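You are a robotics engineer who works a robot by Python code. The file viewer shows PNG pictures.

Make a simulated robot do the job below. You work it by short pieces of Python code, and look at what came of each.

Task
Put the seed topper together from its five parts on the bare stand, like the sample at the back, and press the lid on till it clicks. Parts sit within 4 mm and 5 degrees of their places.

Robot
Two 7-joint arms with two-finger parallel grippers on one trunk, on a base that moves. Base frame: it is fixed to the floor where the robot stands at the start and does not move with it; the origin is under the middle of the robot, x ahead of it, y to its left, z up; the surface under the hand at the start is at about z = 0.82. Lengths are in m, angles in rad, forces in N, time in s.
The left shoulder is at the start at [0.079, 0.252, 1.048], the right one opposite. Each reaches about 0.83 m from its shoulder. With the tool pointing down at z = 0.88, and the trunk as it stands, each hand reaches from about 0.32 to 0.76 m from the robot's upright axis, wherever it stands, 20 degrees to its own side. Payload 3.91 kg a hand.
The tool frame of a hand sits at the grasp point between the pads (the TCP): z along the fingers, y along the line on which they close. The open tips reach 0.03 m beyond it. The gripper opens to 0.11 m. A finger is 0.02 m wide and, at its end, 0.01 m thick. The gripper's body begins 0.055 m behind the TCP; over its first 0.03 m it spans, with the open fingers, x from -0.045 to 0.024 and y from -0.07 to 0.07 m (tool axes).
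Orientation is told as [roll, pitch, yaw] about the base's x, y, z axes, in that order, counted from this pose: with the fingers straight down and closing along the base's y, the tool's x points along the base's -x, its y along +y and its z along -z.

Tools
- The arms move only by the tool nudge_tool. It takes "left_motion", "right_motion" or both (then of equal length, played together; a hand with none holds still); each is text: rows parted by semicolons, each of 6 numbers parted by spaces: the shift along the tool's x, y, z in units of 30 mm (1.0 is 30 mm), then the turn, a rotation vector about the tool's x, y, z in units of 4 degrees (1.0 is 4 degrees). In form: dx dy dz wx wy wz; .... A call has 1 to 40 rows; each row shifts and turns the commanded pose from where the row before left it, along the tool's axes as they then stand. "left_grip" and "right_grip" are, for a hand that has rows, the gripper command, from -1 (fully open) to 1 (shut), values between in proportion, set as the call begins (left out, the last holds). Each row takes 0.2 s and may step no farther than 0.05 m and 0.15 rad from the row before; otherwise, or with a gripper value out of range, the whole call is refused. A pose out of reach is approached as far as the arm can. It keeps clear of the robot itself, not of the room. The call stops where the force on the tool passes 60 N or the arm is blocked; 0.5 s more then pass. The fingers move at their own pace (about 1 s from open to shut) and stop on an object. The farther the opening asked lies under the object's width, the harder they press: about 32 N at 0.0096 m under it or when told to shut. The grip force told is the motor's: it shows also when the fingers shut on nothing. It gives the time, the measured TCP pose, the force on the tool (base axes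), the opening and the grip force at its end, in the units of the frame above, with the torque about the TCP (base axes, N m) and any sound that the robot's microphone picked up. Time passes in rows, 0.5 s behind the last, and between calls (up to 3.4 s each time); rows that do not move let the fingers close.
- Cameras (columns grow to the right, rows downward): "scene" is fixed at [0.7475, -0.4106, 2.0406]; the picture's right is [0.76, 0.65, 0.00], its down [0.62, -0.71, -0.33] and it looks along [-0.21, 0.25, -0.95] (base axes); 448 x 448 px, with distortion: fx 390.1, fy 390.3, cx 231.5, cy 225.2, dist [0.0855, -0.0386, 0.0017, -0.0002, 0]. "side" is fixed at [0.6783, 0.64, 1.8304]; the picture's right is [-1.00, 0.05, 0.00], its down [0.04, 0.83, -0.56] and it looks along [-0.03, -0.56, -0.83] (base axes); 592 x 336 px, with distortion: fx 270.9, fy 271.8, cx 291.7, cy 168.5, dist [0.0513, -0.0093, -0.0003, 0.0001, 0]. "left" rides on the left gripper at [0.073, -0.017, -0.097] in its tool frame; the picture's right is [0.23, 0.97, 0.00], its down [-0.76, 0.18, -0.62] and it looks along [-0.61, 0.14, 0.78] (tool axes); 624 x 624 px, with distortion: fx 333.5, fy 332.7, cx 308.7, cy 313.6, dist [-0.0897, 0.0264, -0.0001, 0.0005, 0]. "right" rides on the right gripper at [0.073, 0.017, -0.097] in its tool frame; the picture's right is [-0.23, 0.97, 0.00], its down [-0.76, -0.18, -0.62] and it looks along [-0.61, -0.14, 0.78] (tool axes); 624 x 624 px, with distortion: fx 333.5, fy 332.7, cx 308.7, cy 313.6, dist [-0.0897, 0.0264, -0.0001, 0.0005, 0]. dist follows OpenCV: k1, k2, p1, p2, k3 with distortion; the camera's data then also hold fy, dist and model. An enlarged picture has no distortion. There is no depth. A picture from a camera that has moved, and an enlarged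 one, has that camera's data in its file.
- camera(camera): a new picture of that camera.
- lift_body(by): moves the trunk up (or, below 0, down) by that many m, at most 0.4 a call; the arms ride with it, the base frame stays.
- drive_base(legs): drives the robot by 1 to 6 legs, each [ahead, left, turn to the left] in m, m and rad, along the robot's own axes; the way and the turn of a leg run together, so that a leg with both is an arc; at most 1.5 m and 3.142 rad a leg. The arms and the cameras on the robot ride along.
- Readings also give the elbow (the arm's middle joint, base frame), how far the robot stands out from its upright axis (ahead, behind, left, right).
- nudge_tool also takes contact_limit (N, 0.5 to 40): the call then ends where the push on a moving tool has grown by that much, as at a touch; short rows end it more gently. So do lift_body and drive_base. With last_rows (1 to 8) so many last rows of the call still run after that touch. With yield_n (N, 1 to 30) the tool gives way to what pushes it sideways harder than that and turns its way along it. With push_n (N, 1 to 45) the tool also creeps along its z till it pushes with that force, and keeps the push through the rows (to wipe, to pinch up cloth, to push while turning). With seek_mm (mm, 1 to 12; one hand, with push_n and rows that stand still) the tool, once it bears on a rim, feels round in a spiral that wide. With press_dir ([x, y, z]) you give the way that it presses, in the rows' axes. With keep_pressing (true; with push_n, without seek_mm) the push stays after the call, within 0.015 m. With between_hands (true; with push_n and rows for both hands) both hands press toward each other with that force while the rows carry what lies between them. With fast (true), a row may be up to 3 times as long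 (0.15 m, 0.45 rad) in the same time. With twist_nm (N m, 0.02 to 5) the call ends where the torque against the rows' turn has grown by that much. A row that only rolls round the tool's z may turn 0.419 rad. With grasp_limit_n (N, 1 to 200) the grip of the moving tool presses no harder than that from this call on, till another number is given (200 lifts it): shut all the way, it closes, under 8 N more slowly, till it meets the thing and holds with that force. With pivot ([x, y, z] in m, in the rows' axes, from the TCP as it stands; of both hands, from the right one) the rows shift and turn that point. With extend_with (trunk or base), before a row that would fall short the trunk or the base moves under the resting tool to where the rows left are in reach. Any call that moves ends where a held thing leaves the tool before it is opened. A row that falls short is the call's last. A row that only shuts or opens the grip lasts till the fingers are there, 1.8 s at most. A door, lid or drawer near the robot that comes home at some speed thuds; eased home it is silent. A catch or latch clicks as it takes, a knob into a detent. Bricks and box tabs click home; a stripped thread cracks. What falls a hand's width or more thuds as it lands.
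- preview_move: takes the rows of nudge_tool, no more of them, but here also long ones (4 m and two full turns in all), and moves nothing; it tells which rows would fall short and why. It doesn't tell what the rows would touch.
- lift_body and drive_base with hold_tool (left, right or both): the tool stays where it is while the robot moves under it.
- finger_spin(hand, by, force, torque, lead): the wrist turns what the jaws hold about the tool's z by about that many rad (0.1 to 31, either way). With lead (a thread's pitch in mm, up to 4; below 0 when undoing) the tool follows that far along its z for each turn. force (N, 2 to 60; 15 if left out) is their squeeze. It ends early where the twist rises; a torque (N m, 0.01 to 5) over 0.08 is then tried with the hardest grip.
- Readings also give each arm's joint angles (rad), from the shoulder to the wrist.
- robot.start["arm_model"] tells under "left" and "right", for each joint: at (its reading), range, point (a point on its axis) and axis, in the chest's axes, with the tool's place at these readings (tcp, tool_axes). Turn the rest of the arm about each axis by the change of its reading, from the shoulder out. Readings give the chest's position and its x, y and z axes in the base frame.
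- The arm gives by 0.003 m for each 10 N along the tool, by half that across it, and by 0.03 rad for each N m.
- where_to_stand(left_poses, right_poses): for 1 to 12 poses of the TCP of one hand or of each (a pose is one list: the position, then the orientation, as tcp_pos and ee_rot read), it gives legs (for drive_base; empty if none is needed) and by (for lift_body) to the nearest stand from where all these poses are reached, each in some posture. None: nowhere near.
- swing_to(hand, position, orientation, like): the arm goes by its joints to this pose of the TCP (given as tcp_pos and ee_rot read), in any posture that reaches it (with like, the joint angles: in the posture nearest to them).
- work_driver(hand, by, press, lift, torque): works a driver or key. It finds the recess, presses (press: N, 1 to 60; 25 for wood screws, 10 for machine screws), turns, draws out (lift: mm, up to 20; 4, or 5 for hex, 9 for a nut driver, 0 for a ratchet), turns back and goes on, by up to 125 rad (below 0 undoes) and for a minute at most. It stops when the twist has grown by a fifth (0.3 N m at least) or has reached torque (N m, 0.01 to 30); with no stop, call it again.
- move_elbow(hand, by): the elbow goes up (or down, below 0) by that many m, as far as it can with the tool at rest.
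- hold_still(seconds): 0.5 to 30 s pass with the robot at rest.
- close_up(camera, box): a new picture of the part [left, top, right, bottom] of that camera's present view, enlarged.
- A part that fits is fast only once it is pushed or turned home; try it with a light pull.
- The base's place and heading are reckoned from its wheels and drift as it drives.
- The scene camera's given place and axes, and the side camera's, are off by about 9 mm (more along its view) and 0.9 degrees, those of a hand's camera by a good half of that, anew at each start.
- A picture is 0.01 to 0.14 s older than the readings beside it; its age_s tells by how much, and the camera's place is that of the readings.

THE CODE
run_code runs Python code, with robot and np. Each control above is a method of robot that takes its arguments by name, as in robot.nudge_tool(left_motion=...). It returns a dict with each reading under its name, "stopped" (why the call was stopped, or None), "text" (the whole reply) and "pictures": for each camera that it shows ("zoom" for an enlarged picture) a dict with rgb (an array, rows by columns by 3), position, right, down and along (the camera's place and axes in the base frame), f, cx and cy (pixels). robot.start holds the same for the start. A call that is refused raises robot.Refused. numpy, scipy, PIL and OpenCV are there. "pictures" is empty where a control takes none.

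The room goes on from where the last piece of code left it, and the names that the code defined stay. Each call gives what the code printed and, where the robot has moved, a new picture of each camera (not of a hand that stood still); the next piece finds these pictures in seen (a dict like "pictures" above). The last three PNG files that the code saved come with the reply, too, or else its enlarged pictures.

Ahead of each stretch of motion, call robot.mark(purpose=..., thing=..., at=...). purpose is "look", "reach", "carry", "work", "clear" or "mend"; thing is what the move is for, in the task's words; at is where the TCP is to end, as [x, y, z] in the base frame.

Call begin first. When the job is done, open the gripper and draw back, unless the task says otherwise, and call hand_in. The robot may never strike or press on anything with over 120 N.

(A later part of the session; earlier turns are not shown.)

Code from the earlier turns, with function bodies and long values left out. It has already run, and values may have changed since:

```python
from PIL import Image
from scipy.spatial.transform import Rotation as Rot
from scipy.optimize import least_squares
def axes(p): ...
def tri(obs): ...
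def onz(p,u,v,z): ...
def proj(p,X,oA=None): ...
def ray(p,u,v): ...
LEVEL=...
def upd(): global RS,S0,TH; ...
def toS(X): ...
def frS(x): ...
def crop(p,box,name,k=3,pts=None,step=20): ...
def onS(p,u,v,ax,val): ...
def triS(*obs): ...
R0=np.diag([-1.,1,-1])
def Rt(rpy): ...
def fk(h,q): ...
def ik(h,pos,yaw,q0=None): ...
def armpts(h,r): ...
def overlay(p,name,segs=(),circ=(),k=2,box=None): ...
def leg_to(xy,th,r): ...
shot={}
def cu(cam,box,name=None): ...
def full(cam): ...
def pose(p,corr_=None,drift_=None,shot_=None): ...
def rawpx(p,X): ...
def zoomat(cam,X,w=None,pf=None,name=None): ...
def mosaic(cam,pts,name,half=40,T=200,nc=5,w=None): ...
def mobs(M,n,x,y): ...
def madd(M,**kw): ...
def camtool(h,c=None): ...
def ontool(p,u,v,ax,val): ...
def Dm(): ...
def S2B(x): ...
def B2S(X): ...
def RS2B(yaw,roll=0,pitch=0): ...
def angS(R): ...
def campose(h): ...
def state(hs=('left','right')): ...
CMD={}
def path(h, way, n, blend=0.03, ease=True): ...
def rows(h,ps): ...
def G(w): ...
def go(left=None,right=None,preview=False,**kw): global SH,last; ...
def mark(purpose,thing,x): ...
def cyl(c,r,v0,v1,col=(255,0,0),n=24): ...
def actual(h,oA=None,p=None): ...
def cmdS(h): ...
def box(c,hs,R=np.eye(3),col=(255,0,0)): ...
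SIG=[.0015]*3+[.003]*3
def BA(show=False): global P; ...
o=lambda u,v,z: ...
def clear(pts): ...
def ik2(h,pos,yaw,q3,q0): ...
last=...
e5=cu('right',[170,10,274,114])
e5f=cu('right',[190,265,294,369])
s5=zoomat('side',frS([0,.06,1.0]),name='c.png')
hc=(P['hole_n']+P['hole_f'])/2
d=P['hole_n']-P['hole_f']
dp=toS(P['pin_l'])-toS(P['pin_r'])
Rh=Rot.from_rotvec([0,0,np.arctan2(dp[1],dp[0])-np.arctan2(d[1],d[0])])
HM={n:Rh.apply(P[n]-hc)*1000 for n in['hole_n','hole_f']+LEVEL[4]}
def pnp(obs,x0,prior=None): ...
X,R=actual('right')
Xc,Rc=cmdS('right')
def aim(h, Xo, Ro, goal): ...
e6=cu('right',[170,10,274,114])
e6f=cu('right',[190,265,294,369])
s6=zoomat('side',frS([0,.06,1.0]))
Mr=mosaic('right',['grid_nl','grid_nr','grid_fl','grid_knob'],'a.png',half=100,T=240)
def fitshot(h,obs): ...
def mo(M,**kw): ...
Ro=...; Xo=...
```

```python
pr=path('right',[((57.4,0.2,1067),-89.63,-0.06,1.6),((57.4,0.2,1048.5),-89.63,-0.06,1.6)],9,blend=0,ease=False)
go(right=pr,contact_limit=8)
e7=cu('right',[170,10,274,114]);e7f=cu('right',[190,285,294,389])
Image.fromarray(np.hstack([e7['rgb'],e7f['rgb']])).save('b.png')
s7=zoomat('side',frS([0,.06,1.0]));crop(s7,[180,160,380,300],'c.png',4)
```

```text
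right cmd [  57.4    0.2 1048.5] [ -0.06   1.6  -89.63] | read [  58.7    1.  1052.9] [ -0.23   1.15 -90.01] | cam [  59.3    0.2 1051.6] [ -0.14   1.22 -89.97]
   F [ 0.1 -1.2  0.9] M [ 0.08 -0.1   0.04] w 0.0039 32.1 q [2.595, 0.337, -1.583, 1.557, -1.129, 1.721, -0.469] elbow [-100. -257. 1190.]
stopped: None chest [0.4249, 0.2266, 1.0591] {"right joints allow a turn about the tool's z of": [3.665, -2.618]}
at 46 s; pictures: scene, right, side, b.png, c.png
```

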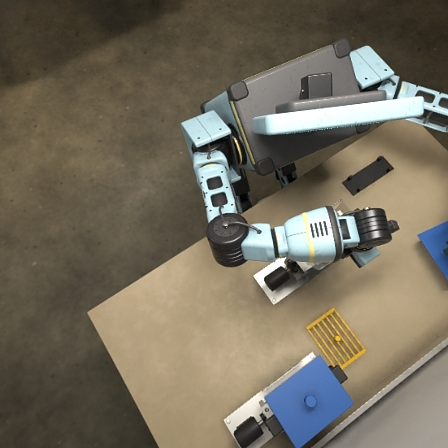

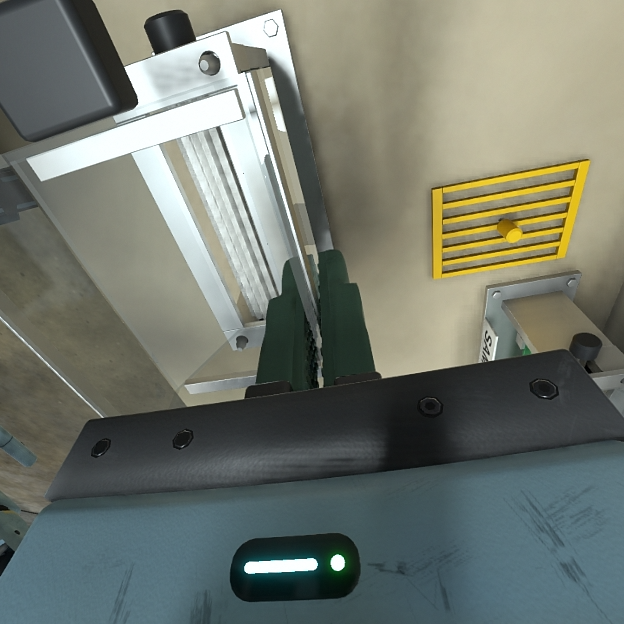

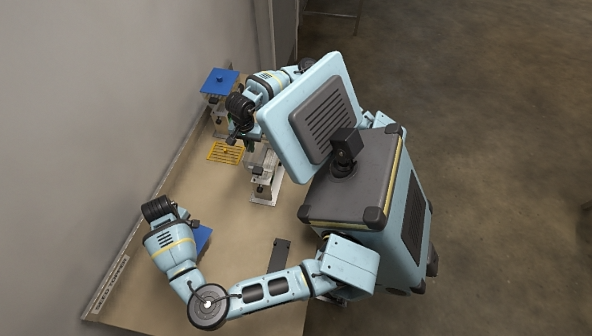

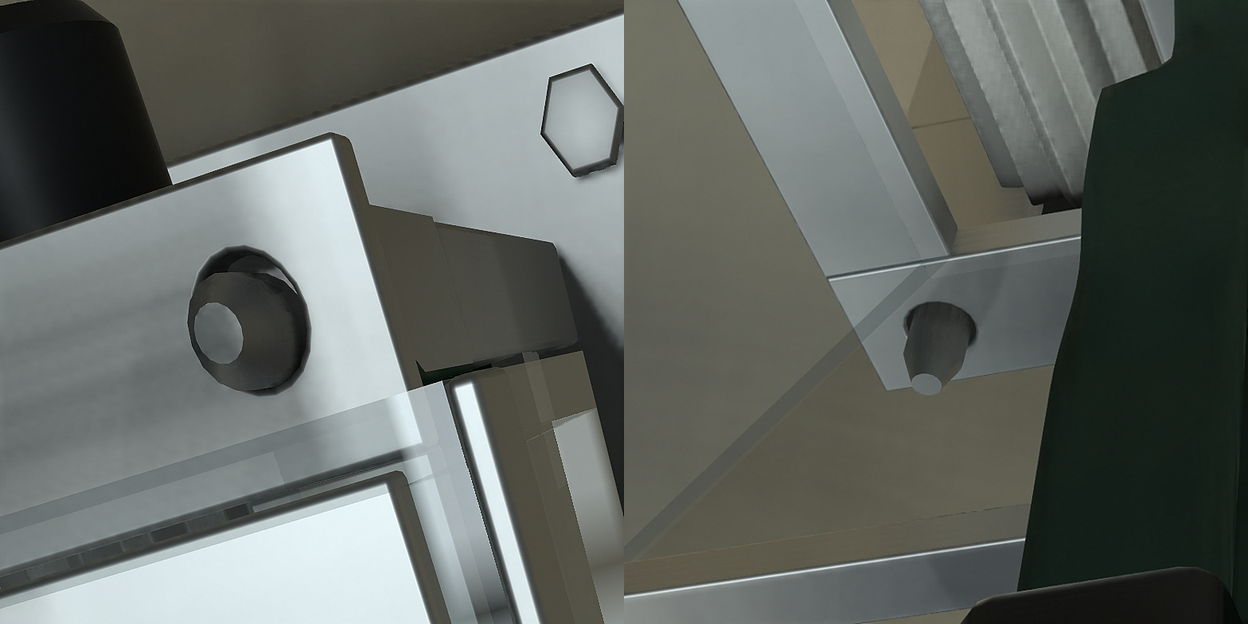

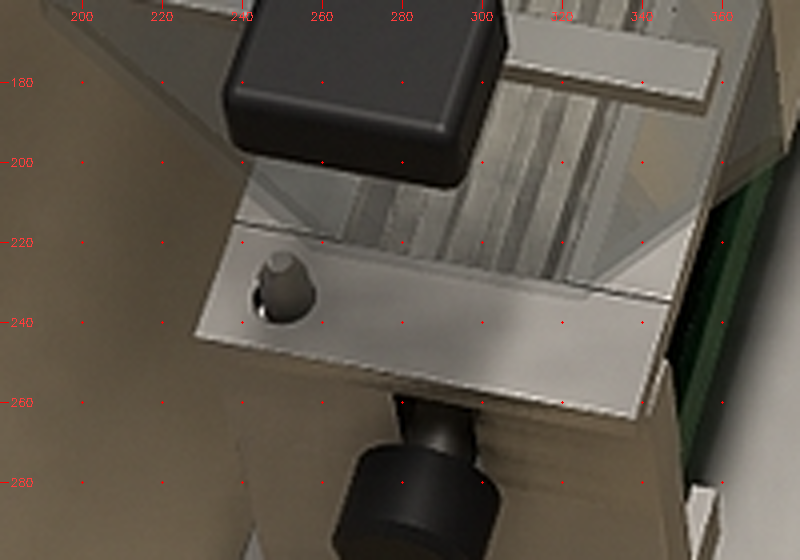

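```python
CA=np.array(last['chest axes']).T;CP=np.array(last['chest position'])
pr=path('right',[((58,0,1112),-89.8,0,1),((130,-50,1105),-90),((215,-98,985),-90),((236.2,-106.1,935),-90),((236.2,-106.1,900),-90)],19,blend=.025)
q=np.array(last['right_joint angles'])
for i,(X,R) in enumerate(pr):
    yaw=Rot.from_matrix(R@R0.T).as_euler('xyz')[2]
    q,e,a=ik2('right',X,yaw,-1.65,q);a=[B2S(x) for x in a]
    print(B2S(X).round(0),q.round(2),round(e,2),clear([a[1],a[3],a[4],a[5]]))
for q3 in(-1.5,-1.65,-1.8):
    q,e,a=ik2('right',S2B((236.2,-106.1,854)),yaw,q3,q);a=[B2S(x) for x in a];print(q.round(2),a[3].round(0),clear([a[1],a[3],a[4],a[5]]))
go(right=pr+[(S2B((236.2,-106.1,854)),pr[-1][1])],preview=True)
```

```text
[  57.    0. 1055.] [ 2.66  0.35 -1.65  1.58 -1.09  1.66 -0.49] 0.0 {'hopper': 102, 'handles': 118, 'sample': 229, 's_handle': 260, 's_up': 295}
[  58.    0. 1069.] [ 2.68  0.34 -1.65  1.55 -1.07  1.68 -0.5 ] 0.0 {'hopper': 113, 'handles': 130, 'sample': 237, 's_handle': 268, 's_up': 305}
[  58.    0. 1088.] [ 2.72  0.32 -1.65  1.51 -1.04  1.71 -0.53] 0.0 {'hopper': 130, 'handles': 146, 'sample': 249, 's_handle': 280, 's_up': 319}
[  64.   -4. 1105.] [ 2.74  0.31 -1.65  1.45 -1.02  1.74 -0.56] 0.0 {'hopper': 143, 'handles': 160, 'sample': 255, 's_handle': 286, 's_up': 327}
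[  78.  -14. 1110.] [ 2.73  0.31 -1.65  1.38 -1.04  1.77 -0.62] 0.0 {'hopper': 146, 'handles': 162, 'sample': 247, 's_handle': 278, 's_up': 321}
[  98.  -28. 1108.] [ 2.7   0.3  -1.65  1.31 -1.08  1.79 -0.68] 0.0 {'hopper': 143, 'handles': 157, 'sample': 232, 's_handle': 262, 's_up': 307}
[ 118.  -41. 1105.] [ 2.67  0.29 -1.65  1.22 -1.12  1.81 -0.75] 0.0 {'hopper': 139, 'handles': 153, 'sample': 216, 's_handle': 246, 's_up': 294}
[ 135.  -52. 1096.] [ 2.64  0.28 -1.65  1.16 -1.15  1.81 -0.81] 0.0 {'hopper': 131, 'handles': 145, 'sample': 198, 's_handle': 228, 's_up': 277}
[ 149.  -61. 1078.] [ 2.6   0.28 -1.65  1.13 -1.19  1.79 -0.84] 0.0 {'hopper': 118, 'handles': 132, 'sample': 177, 's_handle': 207, 's_up': 256}
[ 162.  -68. 1059.] [ 2.56  0.27 -1.65  1.1  -1.23  1.78 -0.88] 0.0 {'hopper': 104, 'handles': 119, 'sample': 156, 's_handle': 186, 's_up': 235}
[ 176.  -76. 1041.] [ 2.52  0.27 -1.65  1.06 -1.27  1.76 -0.92] 0.0 {'hopper': 91, 'handles': 108, 'sample': 135, 's_handle': 165, 's_up': 213}
[ 189.  -83. 1022.] [ 2.47  0.26 -1.65  1.01 -1.3   1.74 -0.96] 0.0 {'hopper': 80, 'handles': 97, 'sample': 115, 's_handle': 144, 's_up': 192}
[ 202.  -91. 1003.] [ 2.43  0.24 -1.65  0.95 -1.34  1.72 -1.  ] 0.0 {'hopper': 71, 'handles': 88, 'sample': 95, 's_handle': 123, 's_up': 171}
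[215. -97. 983.] [ 2.39  0.22 -1.65  0.89 -1.37  1.7  -1.05] 0.0 {'hopper': 63, 'handles': 79, 'sample': 76, 's_handle': 104, 's_up': 150}
[ 225. -102.  962.] [ 2.35  0.2  -1.65  0.83 -1.4   1.68 -1.09] 0.0 {'hopper': 55, 'handles': 69, 'sample': 58, 's_handle': 85, 's_up': 129}
[ 233. -105.  939.] [ 2.31  0.19 -1.65  0.79 -1.42  1.65 -1.12] 0.0 {'hopper': 47, 'handles': 58, 'sample': 43, 's_handle': 68, 's_up': 109}
[ 236. -106.  920.] [ 2.28  0.18 -1.65  0.78 -1.44  1.62 -1.12] 0.0 {'hopper': 42, 'handles': 52, 'sample': 34, 's_handle': 57, 's_up': 94}
[ 236. -106.  907.] [ 2.26  0.19 -1.65  0.79 -1.45  1.61 -1.12] 0.0 {'hopper': 39, 'handles': 51, 'sample': 30, 's_handle': 52, 's_up': 84}
[ 236. -106.  900.] [ 2.25  0.19 -1.65  0.8  -1.46  1.6  -1.12] 0.0 {'hopper': 38, 'handles': 51, 'sample': 28, 's_handle': 50, 's_up': 79}
[ 2.11  0.2  -1.5   0.81 -1.64  1.59 -1.11] [ -52. -216. 1039.] {'hopper': 37, 'handles': 46, 'sample': 25, 's_handle': 41, 's_up': 46}
[ 2.17  0.2  -1.65  0.81 -1.5   1.53 -1.11] [ -52. -216. 1054.] {'hopper': 37, 'handles': 46, 'sample': 25, 's_handle': 41, 's_up': 49}
[ 2.23  0.19 -1.8   0.81 -1.36  1.47 -1.12] [ -52. -214. 1068.] {'hopper': 36, 'handles': 46, 'sample': 25, 's_handle': 41, 's_up': 53}
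PREVIEW every row is in reach
at 46 s; pictures: scene, side
```

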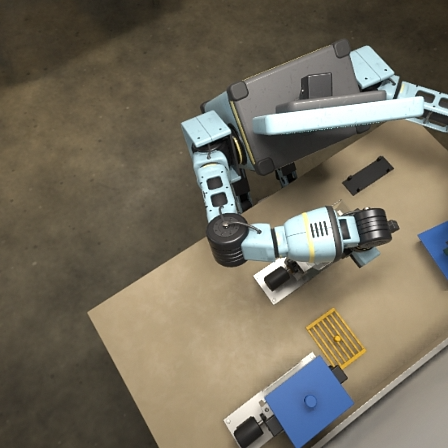

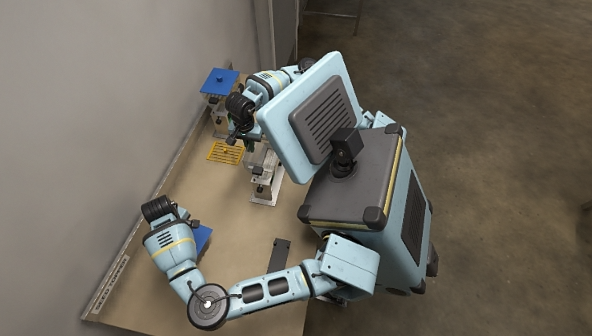

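```python
mark('clear','hopper',(57.4,0.2,1049))
go(right=[CMD['right']],right_grip=G(38))
pr=path('right',[((58,0,1114),-89.8,0,1),((130,-50,1105),-90),((215,-98,985),-90),((236.2,-106.1,935),-90),((236.2,-106.1,912),-90)],19,blend=.025)
mark('reach','yellow grid',(236.2,-106.1,855))
if last['right_width']>0.03: go(right=pr)
a=[B2S(x) for x in armpts('right',last)];print(clear([a[1],a[3],a[4],a[5]]))
Mr=mosaic('right',['grid_nl','grid_nr','grid_fl','grid_knob'],'a.png',half=130,T=260)
c8=zoomat('scene',frS([.13,-.14,1.05]),w=160,name='b.png');s8=zoomat('side',frS([0,.03,1.02]),name='c.png')
```

```text
right cmd [  57.4    0.2 1048.5] [ -0.06   1.6  -89.63] | read [  59.2    1.1 1052.9] [ -0.23   1.32 -89.96] | cam [  59.7   -0.6 1051.1] [ -0.19   1.33 -90.  ]
   F [-0.1 -0.7 -0.2] M [ 0.01  0.03 -0.05] w 0.0382 0.0 q [2.595, 0.335, -1.583, 1.555, -1.129, 1.723, -0.471] elbow [-100. -257. 1190.]
stopped: None chest [0.425, 0.2267, 1.059] {'left_mean force': [-0.03, -0.22, -1.11], 'right_mean force': [-0.18, -0.05, -0.84], "right joints allow a turn about the tool's z of": [3.665, -2.618]}
right cmd [ 236.2 -106.1  912. ] [ -0.  -0. -90.] | read [ 237.9 -108.6  916.6] [ -0.34   0.   -90.7 ] | cam [ 236.9 -109.   915.3] [ -0.3    0.04 -90.52]
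   F [0.2 0.3 1.1] M [-0.    0.01  0.04] w 0.0382 0.0 q [2.293, 0.176, -1.71, 0.768, -1.395, 1.599, -1.127] elbow [ -55. -210. 1093.]
stopped: None chest [0.4249, 0.2267, 1.0593] {"right joints allow a turn about the tool's z of": [4.189, -1.745]}
{'hopper': 42, 'handles': 51, 'sample': 32, 's_handle': 55, 's_up': 91}
at 51 s; pictures: scene, right, side, a.png, b.png, c.png
```

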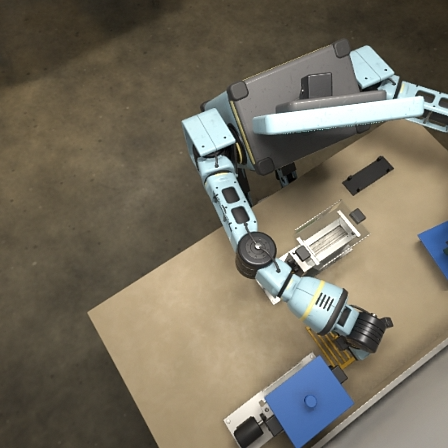

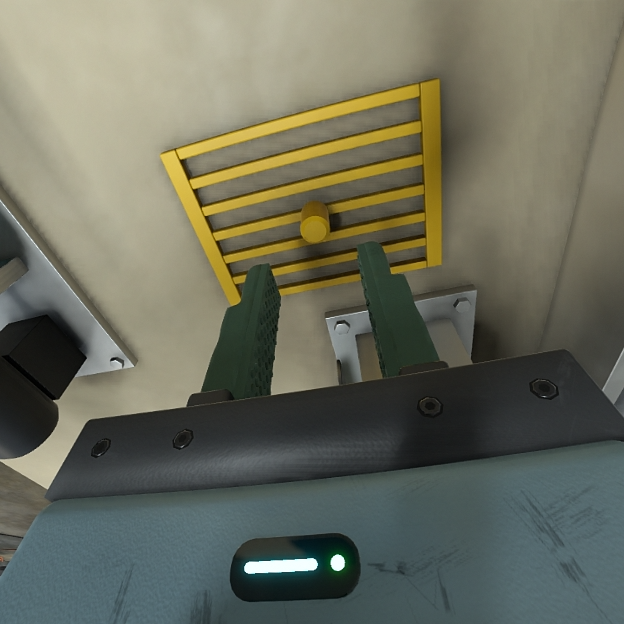

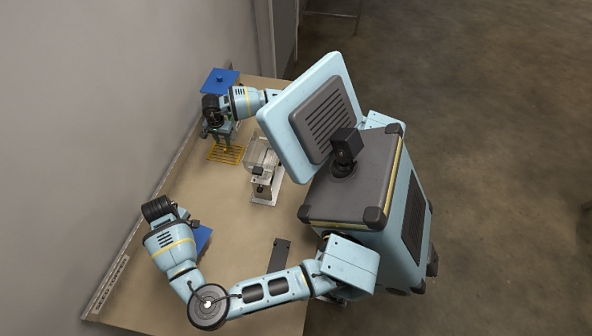

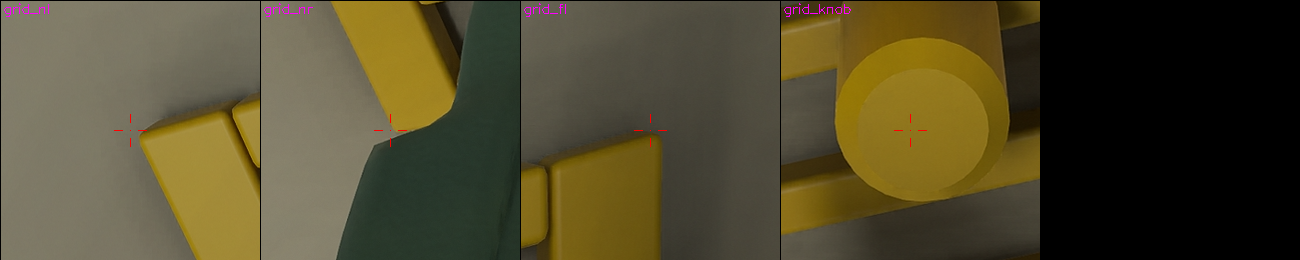

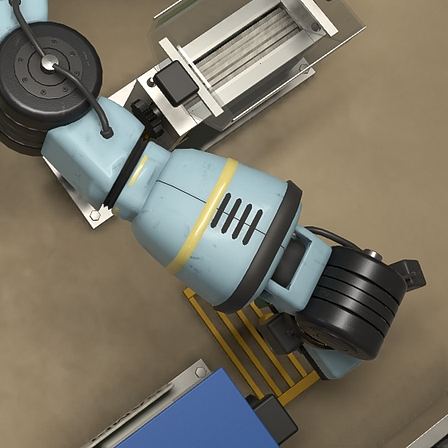

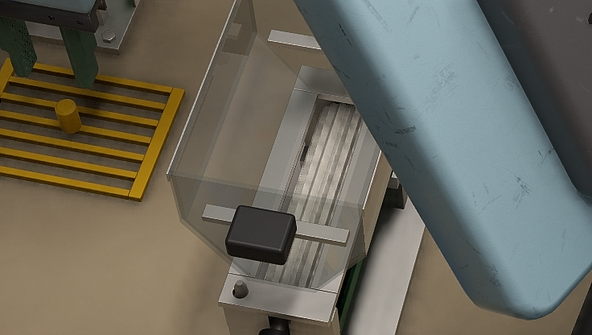

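```python
madd(Mr,grid_nl=(137,137),grid_nr=(399,137),grid_fl=(662,133),grid_knob=(923.5,130))
BA(['grid_knob','grid_nl','grid_nr','grid_fl'])
X,R=actual('right');Xc,Rc=cmdS('right');print(X.round(1),angS(R),Xc.round(1),angS(Rc))
Mg=mosaic('right',{'grid_fr':P['grid_fl']+P['grid_nr']-P['grid_nl'],'bolt_fr':P['bolt_fr'],'pl_fr':P['pl_fr']},'a.png',half=60,T=240)
hp={n:frS((HM[n]+[0,0,958])/1000) for n in HM}
Mc=mosaic('scene',hp,'b.png',half=20,T=200,nc=6);Ms=mosaic('side',hp,'c.png',half=20,T=200,nc=6)
```

```text
scene [ 5.2 -1.8  1.  10.   7.4  7.1] +- [2.3 2.1 1.9 1.6 1.7 2.2]
side [ 1.3  2.7 -2.9 -1.7  0.5 -0.3] +- [2.3 1.8 2.1 1.3 1.8 2.1]
left [ 0.1  0.3  1.9 -5.2 -4.2 -0.3] +- [0.4 0.4 0.6 1.8 2.1 1.8]
right [-3.1 -1.9 -4.9 -0.1 -3.2  0.5] +- [0.4 0.4 0.6 1.6 1.7 1.7]
drift 1 [ 0.003   0.0042 -0.006 ] [0.0014 0.0017 0.0022]
drift 2 [ 0.0045  0.0104 -0.0137] [0.002  0.003  0.0032]
shot ('left', 0) [-1.3 -0.1 -1.3 -0.4  0.4 -0.1]
shot ('left', 1) [-0.  -1.8 -0.2 -0.5 -1.1 -1.4]
shot ('left', 2) [ 0.7 -0.9 -0.1 -0.   0.2  0.1]
shot ('left', 10) [ 0.1 -0.8 -0.6  0.4 -0.1  0.4]
shot ('left', 13) [-0.2 -1.1  1.1  1.8 -1.3  1. ]
shot ('right', 0) [ 0.7  0.7 -0.5 -0.6  0.4  1.2]
shot ('right', 1) [ 0.2  0.8 -0.8  0.1 -0.5  0.6]
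shot ('right', 2) [ 0.3 -0.8 -0.6 -0.7  1.2  0.1]
shot ('right', 5) [ 1.2 -1.1 -0.7  1.6 -1.1  0.7]
shot ('right', 11) [ 0.7 -0.5  0.1  0.4  1.3 -2. ]
shot ('right', 13) [-0.3  0.1 -0.1 -0.8 -0.3 -0.6]
shot ('right', 17) [ 0.5  0.4 -0.6 -1.1  0.2 -0.8]
shot ('right', 21) [-0.5 -0.3  0.3  1.5 -0.   1.3]
rms 0.65 S0 [0.7418 0.0204 0.    ] -15.39 pin z 0.9687 [0.0014 0.0014 0.0008] [('grid_nl', 'right', 5, [3.1, 3.2]), ('tray_nr', 'right', 0, [0.0, -2.4]), ('cr_fr', 'scene', 0, [1.2, 2.7])]
grid_knob [ 236.4 -106.1  847.8]
grid_nl [161.8 -51.7 822.1]
grid_nr [ 161.5 -159.8  822.4]
grid_fl [311.6 -52.5 822.4]
[ 235.8 -108.7  914.8] [ -0.23  -0.03 -90.64] [ 235.5 -106.1  912. ] [ -0.    -0.   -90.06]
at 51 s; pictures: a.png, b.png, c.png
```

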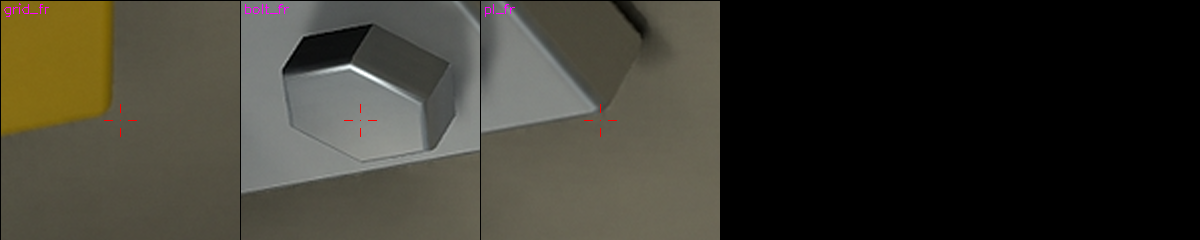

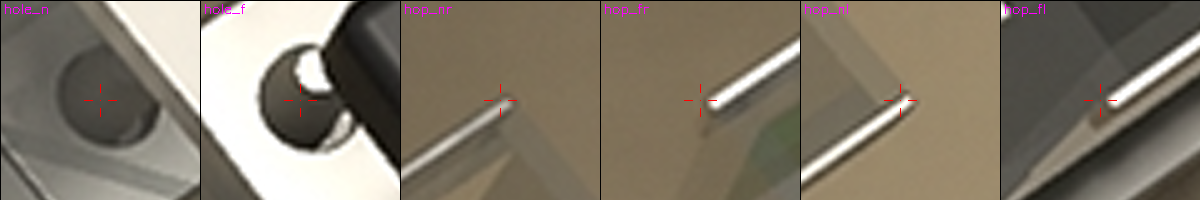

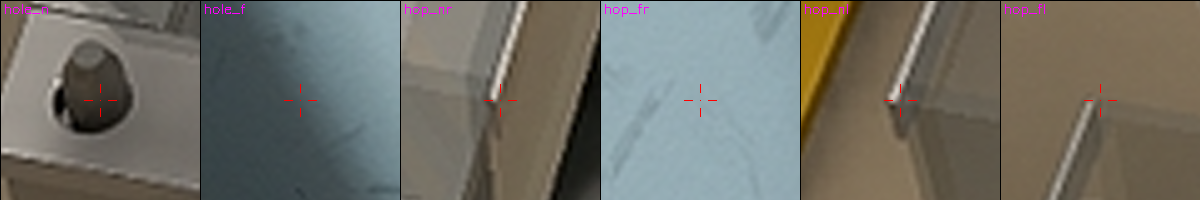

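```python
XH,RH=pnp([(HM['hole_n'],mobs(Mc,'hole_n',109,98)),(HM['hole_f'],mobs(Mc,'hole_f',311,99)),(HM['hop_nr'],mobs(Mc,'hop_nr',511,99)),(HM['hop_fr'],mobs(Mc,'hop_fr',708,105)),(HM['hop_nl'],mobs(Mc,'hop_nl',910,98)),(HM['hop_fl'],mobs(Mc,'hop_fl',1108,104)),
 (HM['hole_n'],mobs(Ms,'hole_n',93,100)),(HM['hop_nr'],mobs(Ms,'hop_nr',492,101)),(HM['hop_nl'],mobs(Ms,'hop_nl',891,103)),(HM['hop_fl'],mobs(Ms,'hop_fl',1092,98))],[0,0,958,0,0,0])
for n in HM: P['H'+n]=frS((XH+RH@HM[n])/1000)
go(right=path('right',[((236.2,-103.5,880),-89.7,.2,0),((236.2,-103.5,852.7),-89.7,.2,0)],7))
a=[B2S(x) for x in armpts('right',last)];print(clear([a[1],a[3],a[4],a[5]]))
g0=cu('right',[262,235,366,339],'a.png')
```

```text
pose [  0.55   0.67 958.41   0.11   0.06   0.04] +- [0.27 0.31 0.38 0.17 0.17 0.1 ] res [ 0.3  0.1 -0.3  0.3 -0.2  0.2  0.3 -0.5  0.2  0.5  0.5 -0.2  0.2  0.3  0.3 -0.4  0.4 -0.6  0.2  0.6]
right cmd [ 236.2 -103.5  852.7] [  0.2   0.  -89.7] | read [ 238.  -107.1  856.1] [  0.17  -0.17 -90.13] | cam [ 236.3 -107.6  856.7] [  0.1   -0.24 -90.15]
   F [ 0.3 -0.1  0.5] M [0.03 0.02 0.04] w 0.0382 0.0 q [2.204, 0.19, -1.726, 0.803, -1.429, 1.501, -1.117] elbow [ -53. -213. 1063.]
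stopped: None chest [0.4249, 0.2268, 1.0593] {"right joints allow a turn about the tool's z of": [4.189, -1.745]}
{'hopper': 36, 'handles': 45, 'sample': 25, 's_handle': 40, 's_up': 53}
at 53 s; pictures: scene, right, side, a.png
```

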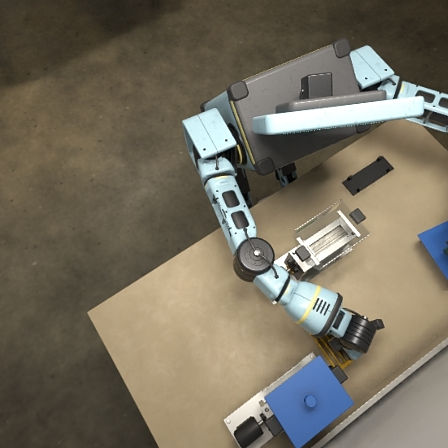

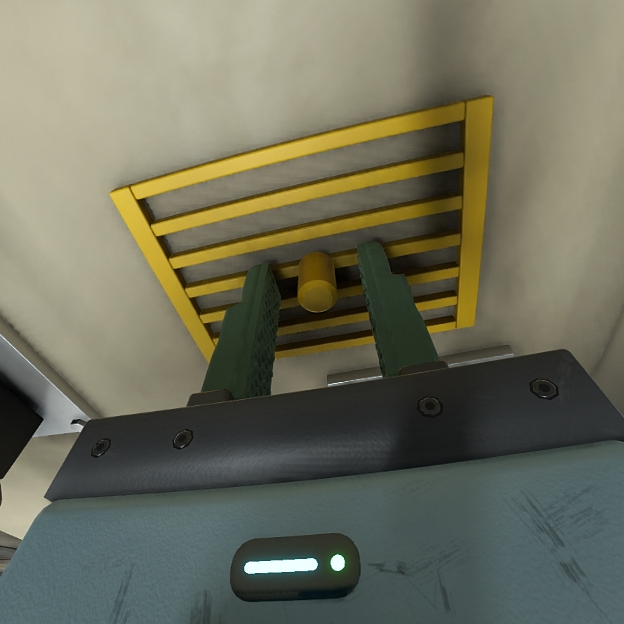

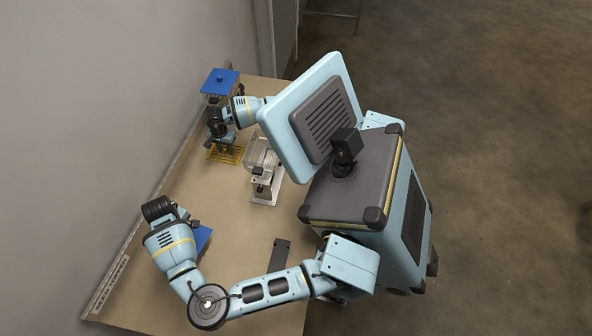

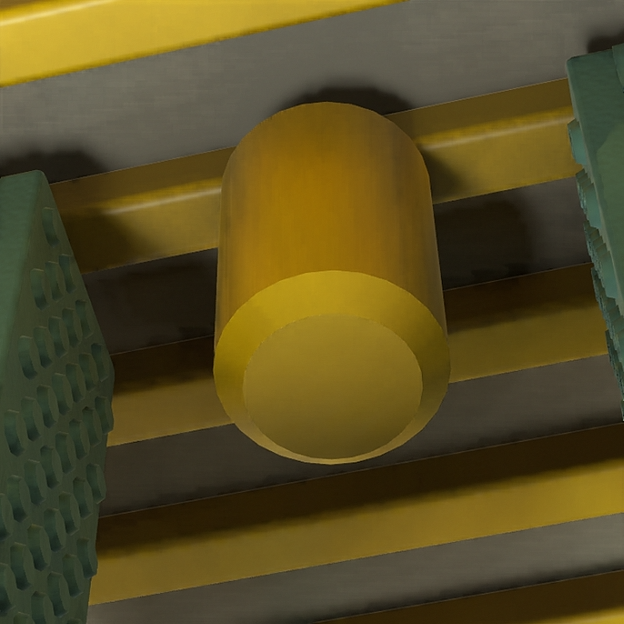

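```python
print(ontool(g0,333,387,2,.008)*1000)
go(right=[CMD['right']],right_grip=1)
pr=path('right',[((235,-101,885),-89.7),((200,-55,1040),-85),((160,-35,1116),-68),((0.3,2,1116),0),((0.3,2,1104),0)],25,blend=.02)
mark('carry','yellow grid',(0.5,0.7,1059))
if 0.012<last['right_width']<0.02 and last['right_gripper_force']>25: go(right=pr)
```

```text
[0.9093 0.2178 8.    ]
right cmd [ 236.2 -103.5  852.7] [  0.2   0.  -89.7] | read [ 238.1 -107.1  855.9] [  0.17  -0.17 -90.13] | cam [ 236.4 -107.6  856.5] [  0.1   -0.23 -90.14]
   F [ 0.4 -0.5  0.7] M [0.01 0.03 0.02] w 0.0148 31.5 q [2.204, 0.19, -1.726, 0.803, -1.429, 1.501, -1.117] elbow [ -53. -214. 1062.]
stopped: None chest [0.4249, 0.2267, 1.0593] {'left_mean force': [-0.32, -0.04, -1.01], 'right_mean force': [0.23, 0.12, -0.05], "right joints allow a turn about the tool's z of": [4.189, -1.745]}
right cmd [   0.3    2.  1104. ] [ 0.  0. -0.] | read [   0.9    3.4 1106. ] [-0.17 -0.23 -0.52] | cam [   0.5    0.6 1105.8] [-0.36 -0.37 -0.52]
   F [-0.7 -0.4 -0.8] M [0.   0.03 0.02] w 0.0148 31.6 q [2.63, 0.375, -1.4, 1.686, -1.075, 1.845, -1.866] elbow [-115. -266. 1200.]
stopped: None chest [0.4245, 0.2258, 1.0584] {"right joints allow a turn about the tool's z of": [5.061, -1.222]}
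at 60 s; pictures: scene, right, side
```

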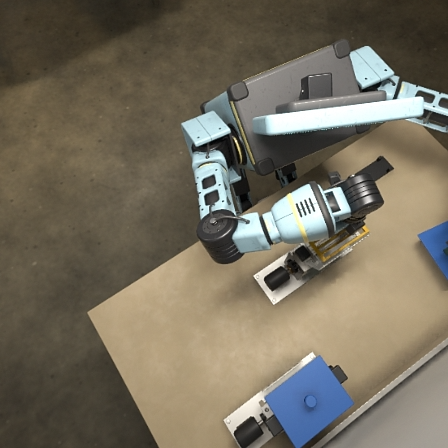

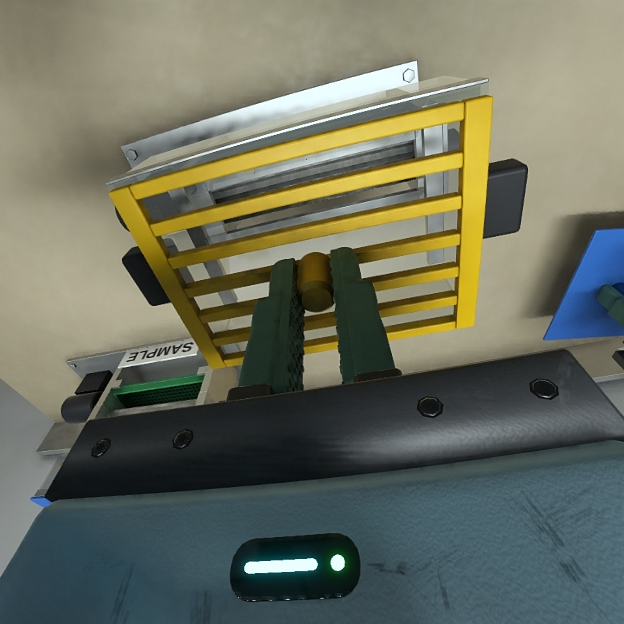

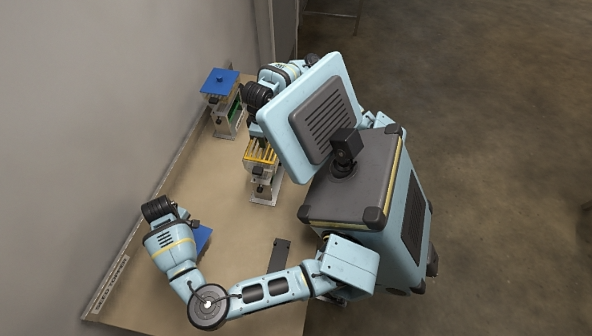

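```python
X,R=actual('right')
GM={'g_nr':np.array([-54,-74.9,0]),'g_nl':np.array([-54,74.9,0]),'g_fl':np.array([54,74.9,0]),'g_fr':np.array([54,-74.9,0]),'g_k':np.array([0,0,25.5])}
pts={n:P[n] for n in['Hhop_nr','Hhop_fr','Hhop_nl','bolt_nr','bolt_nl']}
pts.update({n:frS((X+R@(R0@m+[.9,0,33.5]))/1000) for n,m in GM.items()})
Mr=mosaic('right',pts,'a.png',half=100,T=240)
s9=zoomat('side',frS([0,.05,1.05]));crop(s9,[130,40,400,260],'b.png',4)
c9=zoomat('scene',frS([0.04,0,1.06]),w=80);crop(c9,[0,60,448,400],'c.png',2)
```

```text
at 60 s; pictures: a.png, b.png, c.png
```

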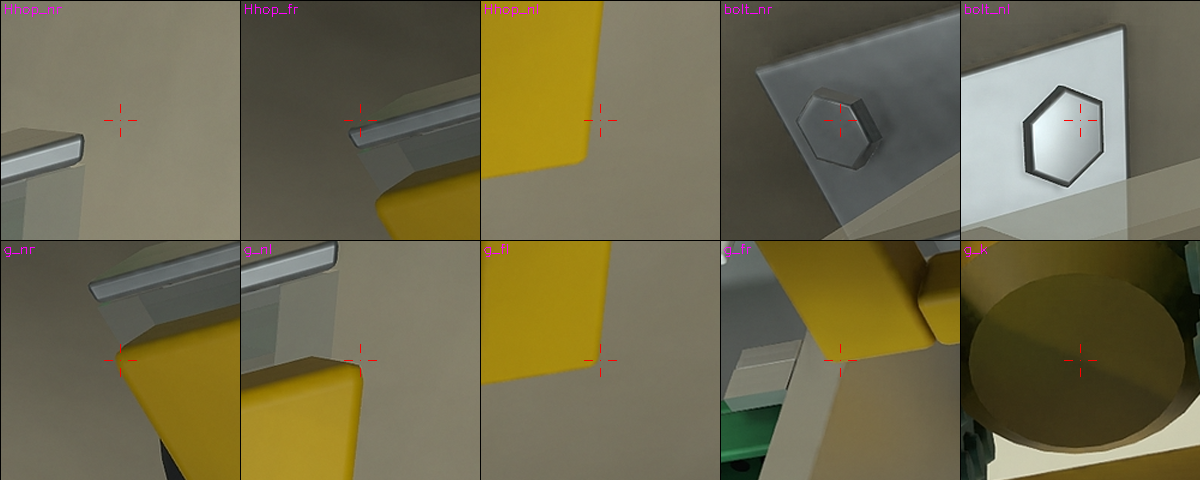

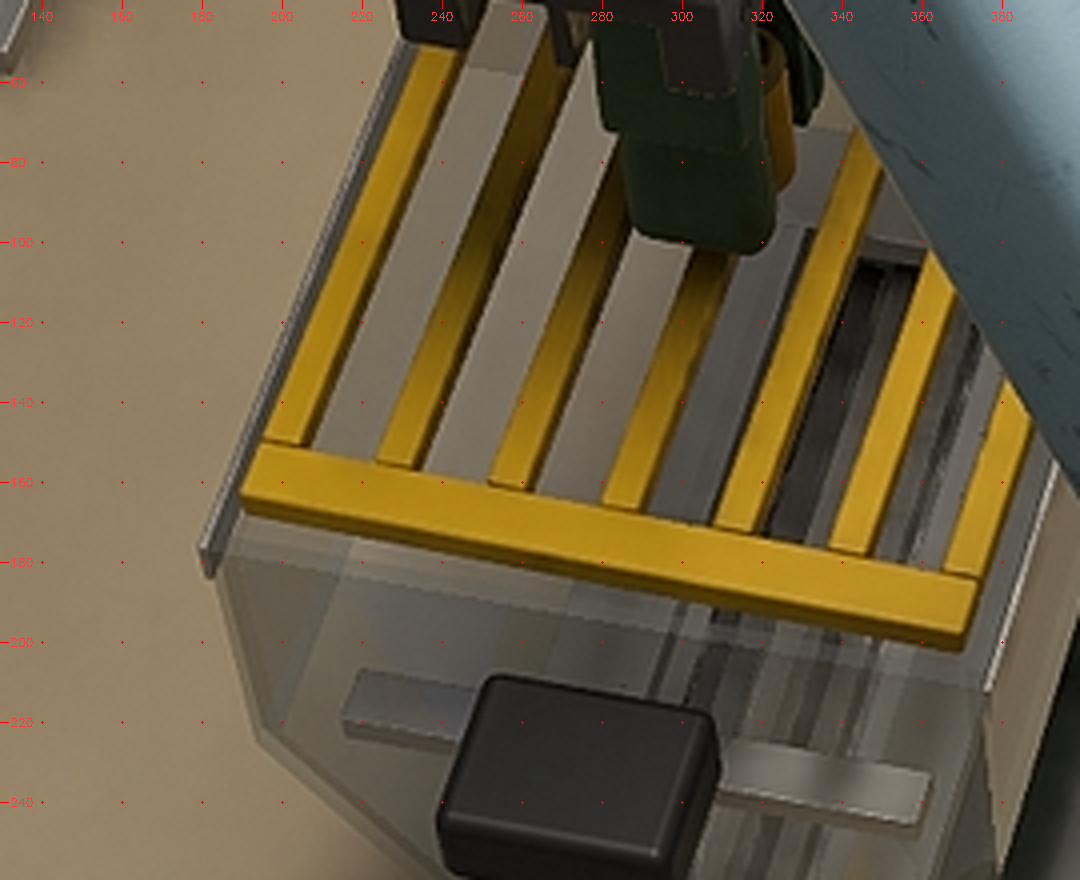

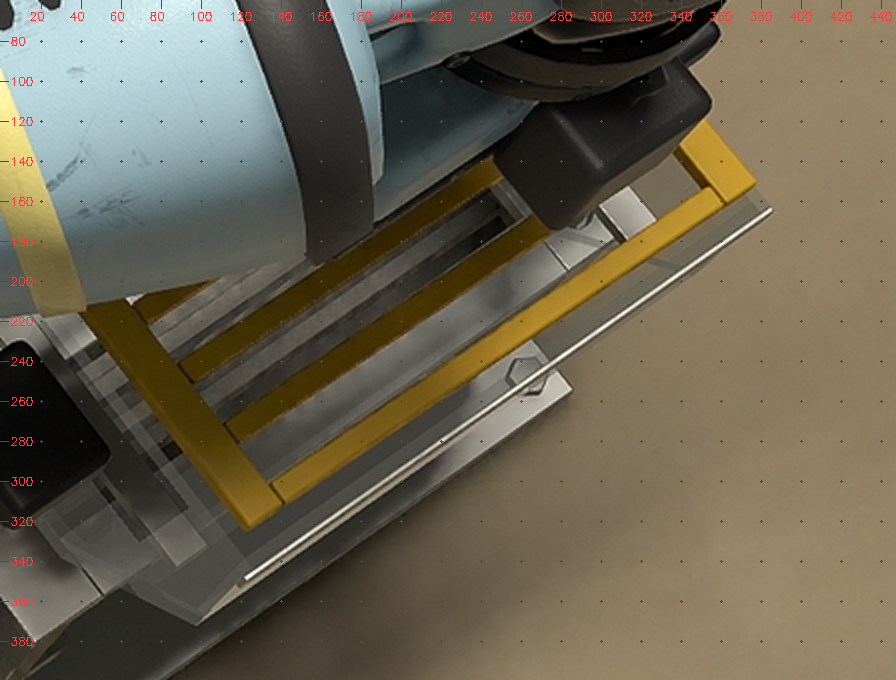

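```python
fitshot('right',mo(Mr,Hhop_nr=(83,148),Hhop_fr=(352,139),bolt_nr=(832,133),bolt_nl=(1067,136)))
ob=[(GM[n],mobs(Mr,n,*xy)) for n,xy in dict(g_nr=(113,355),g_nl=(364,365),g_fl=(595,367),g_fr=(825,362),g_k=(1077,360)).items()]
ob2=[(GM['g_fl'],(s9,189,163)),(GM['g_nl'],(s9,370.5,198)),(GM['g_fl'],(c9,378,150)),(GM['g_fr'],(c9,122,325))]
pnp(ob,[0,0,1072,0,0,0]);pnp(ob2,[0,0,1072,0,0,0]);Xo,Ro=pnp(ob+ob2,[0,0,1072,0,0,0])
zr=P['Hhop_nr'][2]*1000
print(zr,'end wall',onS(*mobs(Mr,'g_nl',279,287),2,zr),onS(*mobs(Mr,'g_nl',339,270),2,zr),onS(*mobs(Mr,'g_nr',98,305),2,zr),onS(*mobs(Mr,'g_nr',135,295),2,zr))
X,R=actual('right');Xc,Rc=cmdS('right');print(X.round(1),angS(R),Xc.round(1),angS(Rc))
print(aim('right',Xo,Ro,(XH[0],XH[1],1069)))
gob=ob
```

```text
shot [ 1.  -0.4 -1.   2.3  1.2  1.2] res [ 0.6  0.4 -0.6 -0.   1.7 -0.6 -1.6 -0.5]
pose [  -1.32    1.65 1073.09   -0.38   -0.42   -0.87] +- [0.04 0.04 0.06 0.06 0.06 0.03] res [-1.2 -2.6 -0.9  0.4 -0.2  0.   3.4  0.8 -0.1  1.3]
pose [  -1.61    1.95 1071.13    1.71   -0.17   -0.81] +- [0.29 0.46 0.95 0.79 0.75 0.19] res [ 1.  -0.1 -0.1  0.   0.6  0.3  0.   0. ]
pose [  -1.32    1.64 1073.09   -0.36   -0.41   -0.87] +- [0.04 0.04 0.06 0.06 0.06 0.03] res [-1.2 -2.5 -0.9  0.3 -0.2  0.1  3.4  0.6 -0.4  1.4  0.7 -0.1 -0.5  0.6  0.2  1.7  2.  -1.8]
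1063.1309064115012 end wall [ -57.4   76.5 1063.1] [ -57.4   79.6 1063.1] [ -57.6  -78.3 1063.1] [ -57.6  -75.5 1063.1]
[  -0.4    2.  1106.1] [-0.23 -0.27 -0.53] [   0.3    2.  1104. ] [ 0.  0. -0.]
(array([   2.4092,    0.8371, 1099.9076]), np.float64(0.87), np.float64(0.35), np.float64(0.41))
at 60 s; pictures: none, as the robot has not moved
```

```python
go(right=path('right',[aim('right',Xo,Ro,(XH[0],XH[1],1070.5))],3))
def intool(ob):  # same in-hand sightings, attached to a fresh picture of that camera
    pf=full(ob[0][1][0]['cam']);out=[]
    for m,(p,u,v) in ob:
        q={k:x for k,x in pf.items() if k not in('fy','_A','dist')};q.update(f=p['f'],cx=p['cx'],cy=p['cy']);out.append((m,(q,u,v)))
    return out
X,R=actual('right')
pts={n:P[n] for n in['Hhop_nr','Hhop_fr','Hhop_nl','bolt_nr','bolt_nl']}
pts.update({n:frS((X+R@(R0@m+[.9,0,33.5]))/1000) for n,m in GM.items()})
Mr=mosaic('right',pts,'a.png',half=100,T=240)
```

```text
right cmd [   2.4    0.8 1101.4] [0.35 0.41 0.87] | read [   4.     1.3 1104.3] [-0.    0.11  0.39] | cam [   3.     1.1 1102.6] [0.04 0.09 0.53]
   F [-0.4  0.5 -1. ] M [ 0.01 -0.01  0.02] w 0.0148 32.2 q [2.618, 0.38, -1.398, 1.682, -1.079, 1.845, -1.892] elbow [-110. -270. 1197.]
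stopped: None chest [0.4245, 0.2257, 1.0584] {"right joints allow a turn about the tool's z of": [5.061, -1.047]}
at 61 s; pictures: scene, side, a.png
```

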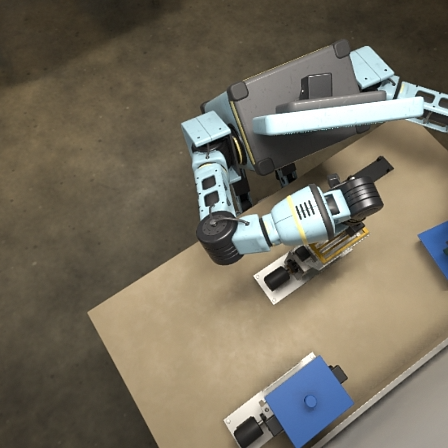

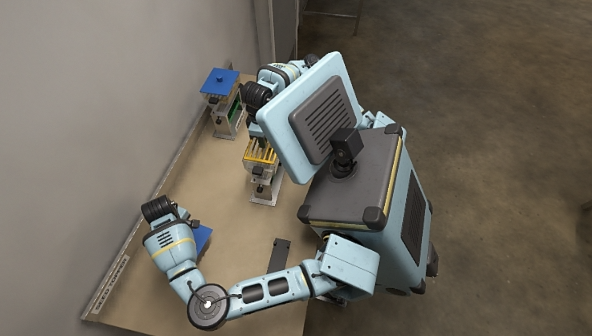

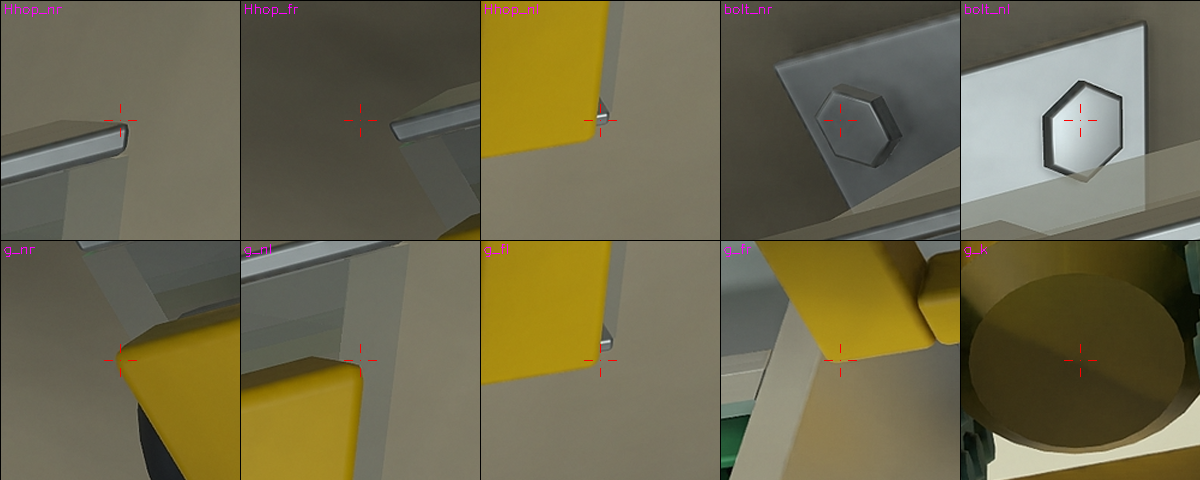

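```python
fitshot('right',mo(Mr,Hhop_nr=(127,138),Hhop_fr=(393,133),Hhop_nl=(609,117),bolt_nr=(852,130),bolt_nl=(1087,132)))
Xo,Ro=pnp(intool(gob),[0,0,1072,0,0,0])
print('end wall',onS(*mobs(Mr,'Hhop_nr',68,170),2,zr),onS(*mobs(Mr,'g_nr',170,319),2,zr),'side wall inner',onS(*mobs(Mr,'g_nl',347,291),2,zr))
```

```text
shot [-1.2  0.2 -1.2  1.9 -0.6  1.3] res [-0.2 -0.2  0.5 -0.8  0.1  2.4  1.2 -0.3 -2.3 -1.7]
pose [   0.73   -0.16 1070.47   -0.07    0.04    0.1 ] +- [0.04 0.04 0.06 0.06 0.06 0.03] res [-1.2 -2.6 -0.9  0.4 -0.2  0.   3.4  0.8 -0.1  1.3]
end wall [ -57.4   76.6 1063.1] [ -52.9  -75.3 1063.1] side wall inner [ -55.9   76.7 1063.1]
at 61 s; pictures: none, as the robot has not moved
```

```python
Xc,Rc=cmdS('right');a=angS(Rc)
ps=[Xc+[-.1,.8,-.7],Xc+[-.1,.8,-3]]+[Xc+[-.1,.8,-z] for z in np.linspace(7,47.8,10)]
go(right=[(S2B(x),CMD['right'][1]) for x in ps],contact_limit=6)
s10=zoomat('side',frS([0,.05,1.05]));crop(s10,[130,60,400,280],'b.png',4)
```

```text
right cmd [   2.3    1.6 1053.6] [0.35 0.41 0.87] | read [   3.2    2.4 1057.7] [-0.    0.11  0.34] | cam [   4.1    2.6 1056.4] [-0.03  0.13  0.47]
   F [ 0.8 -0.5  2.8] M [ 0.06 -0.06  0.02] w 0.0148 32.4 q [2.541, 0.403, -1.426, 1.78, -1.145, 1.775, -1.854] elbow [-103. -277. 1173.]
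stopped: None chest [0.4245, 0.2258, 1.0584] {"right joints allow a turn about the tool's z of": [5.061, -1.222]}
at 64 s; pictures: scene, right, side, b.png
```

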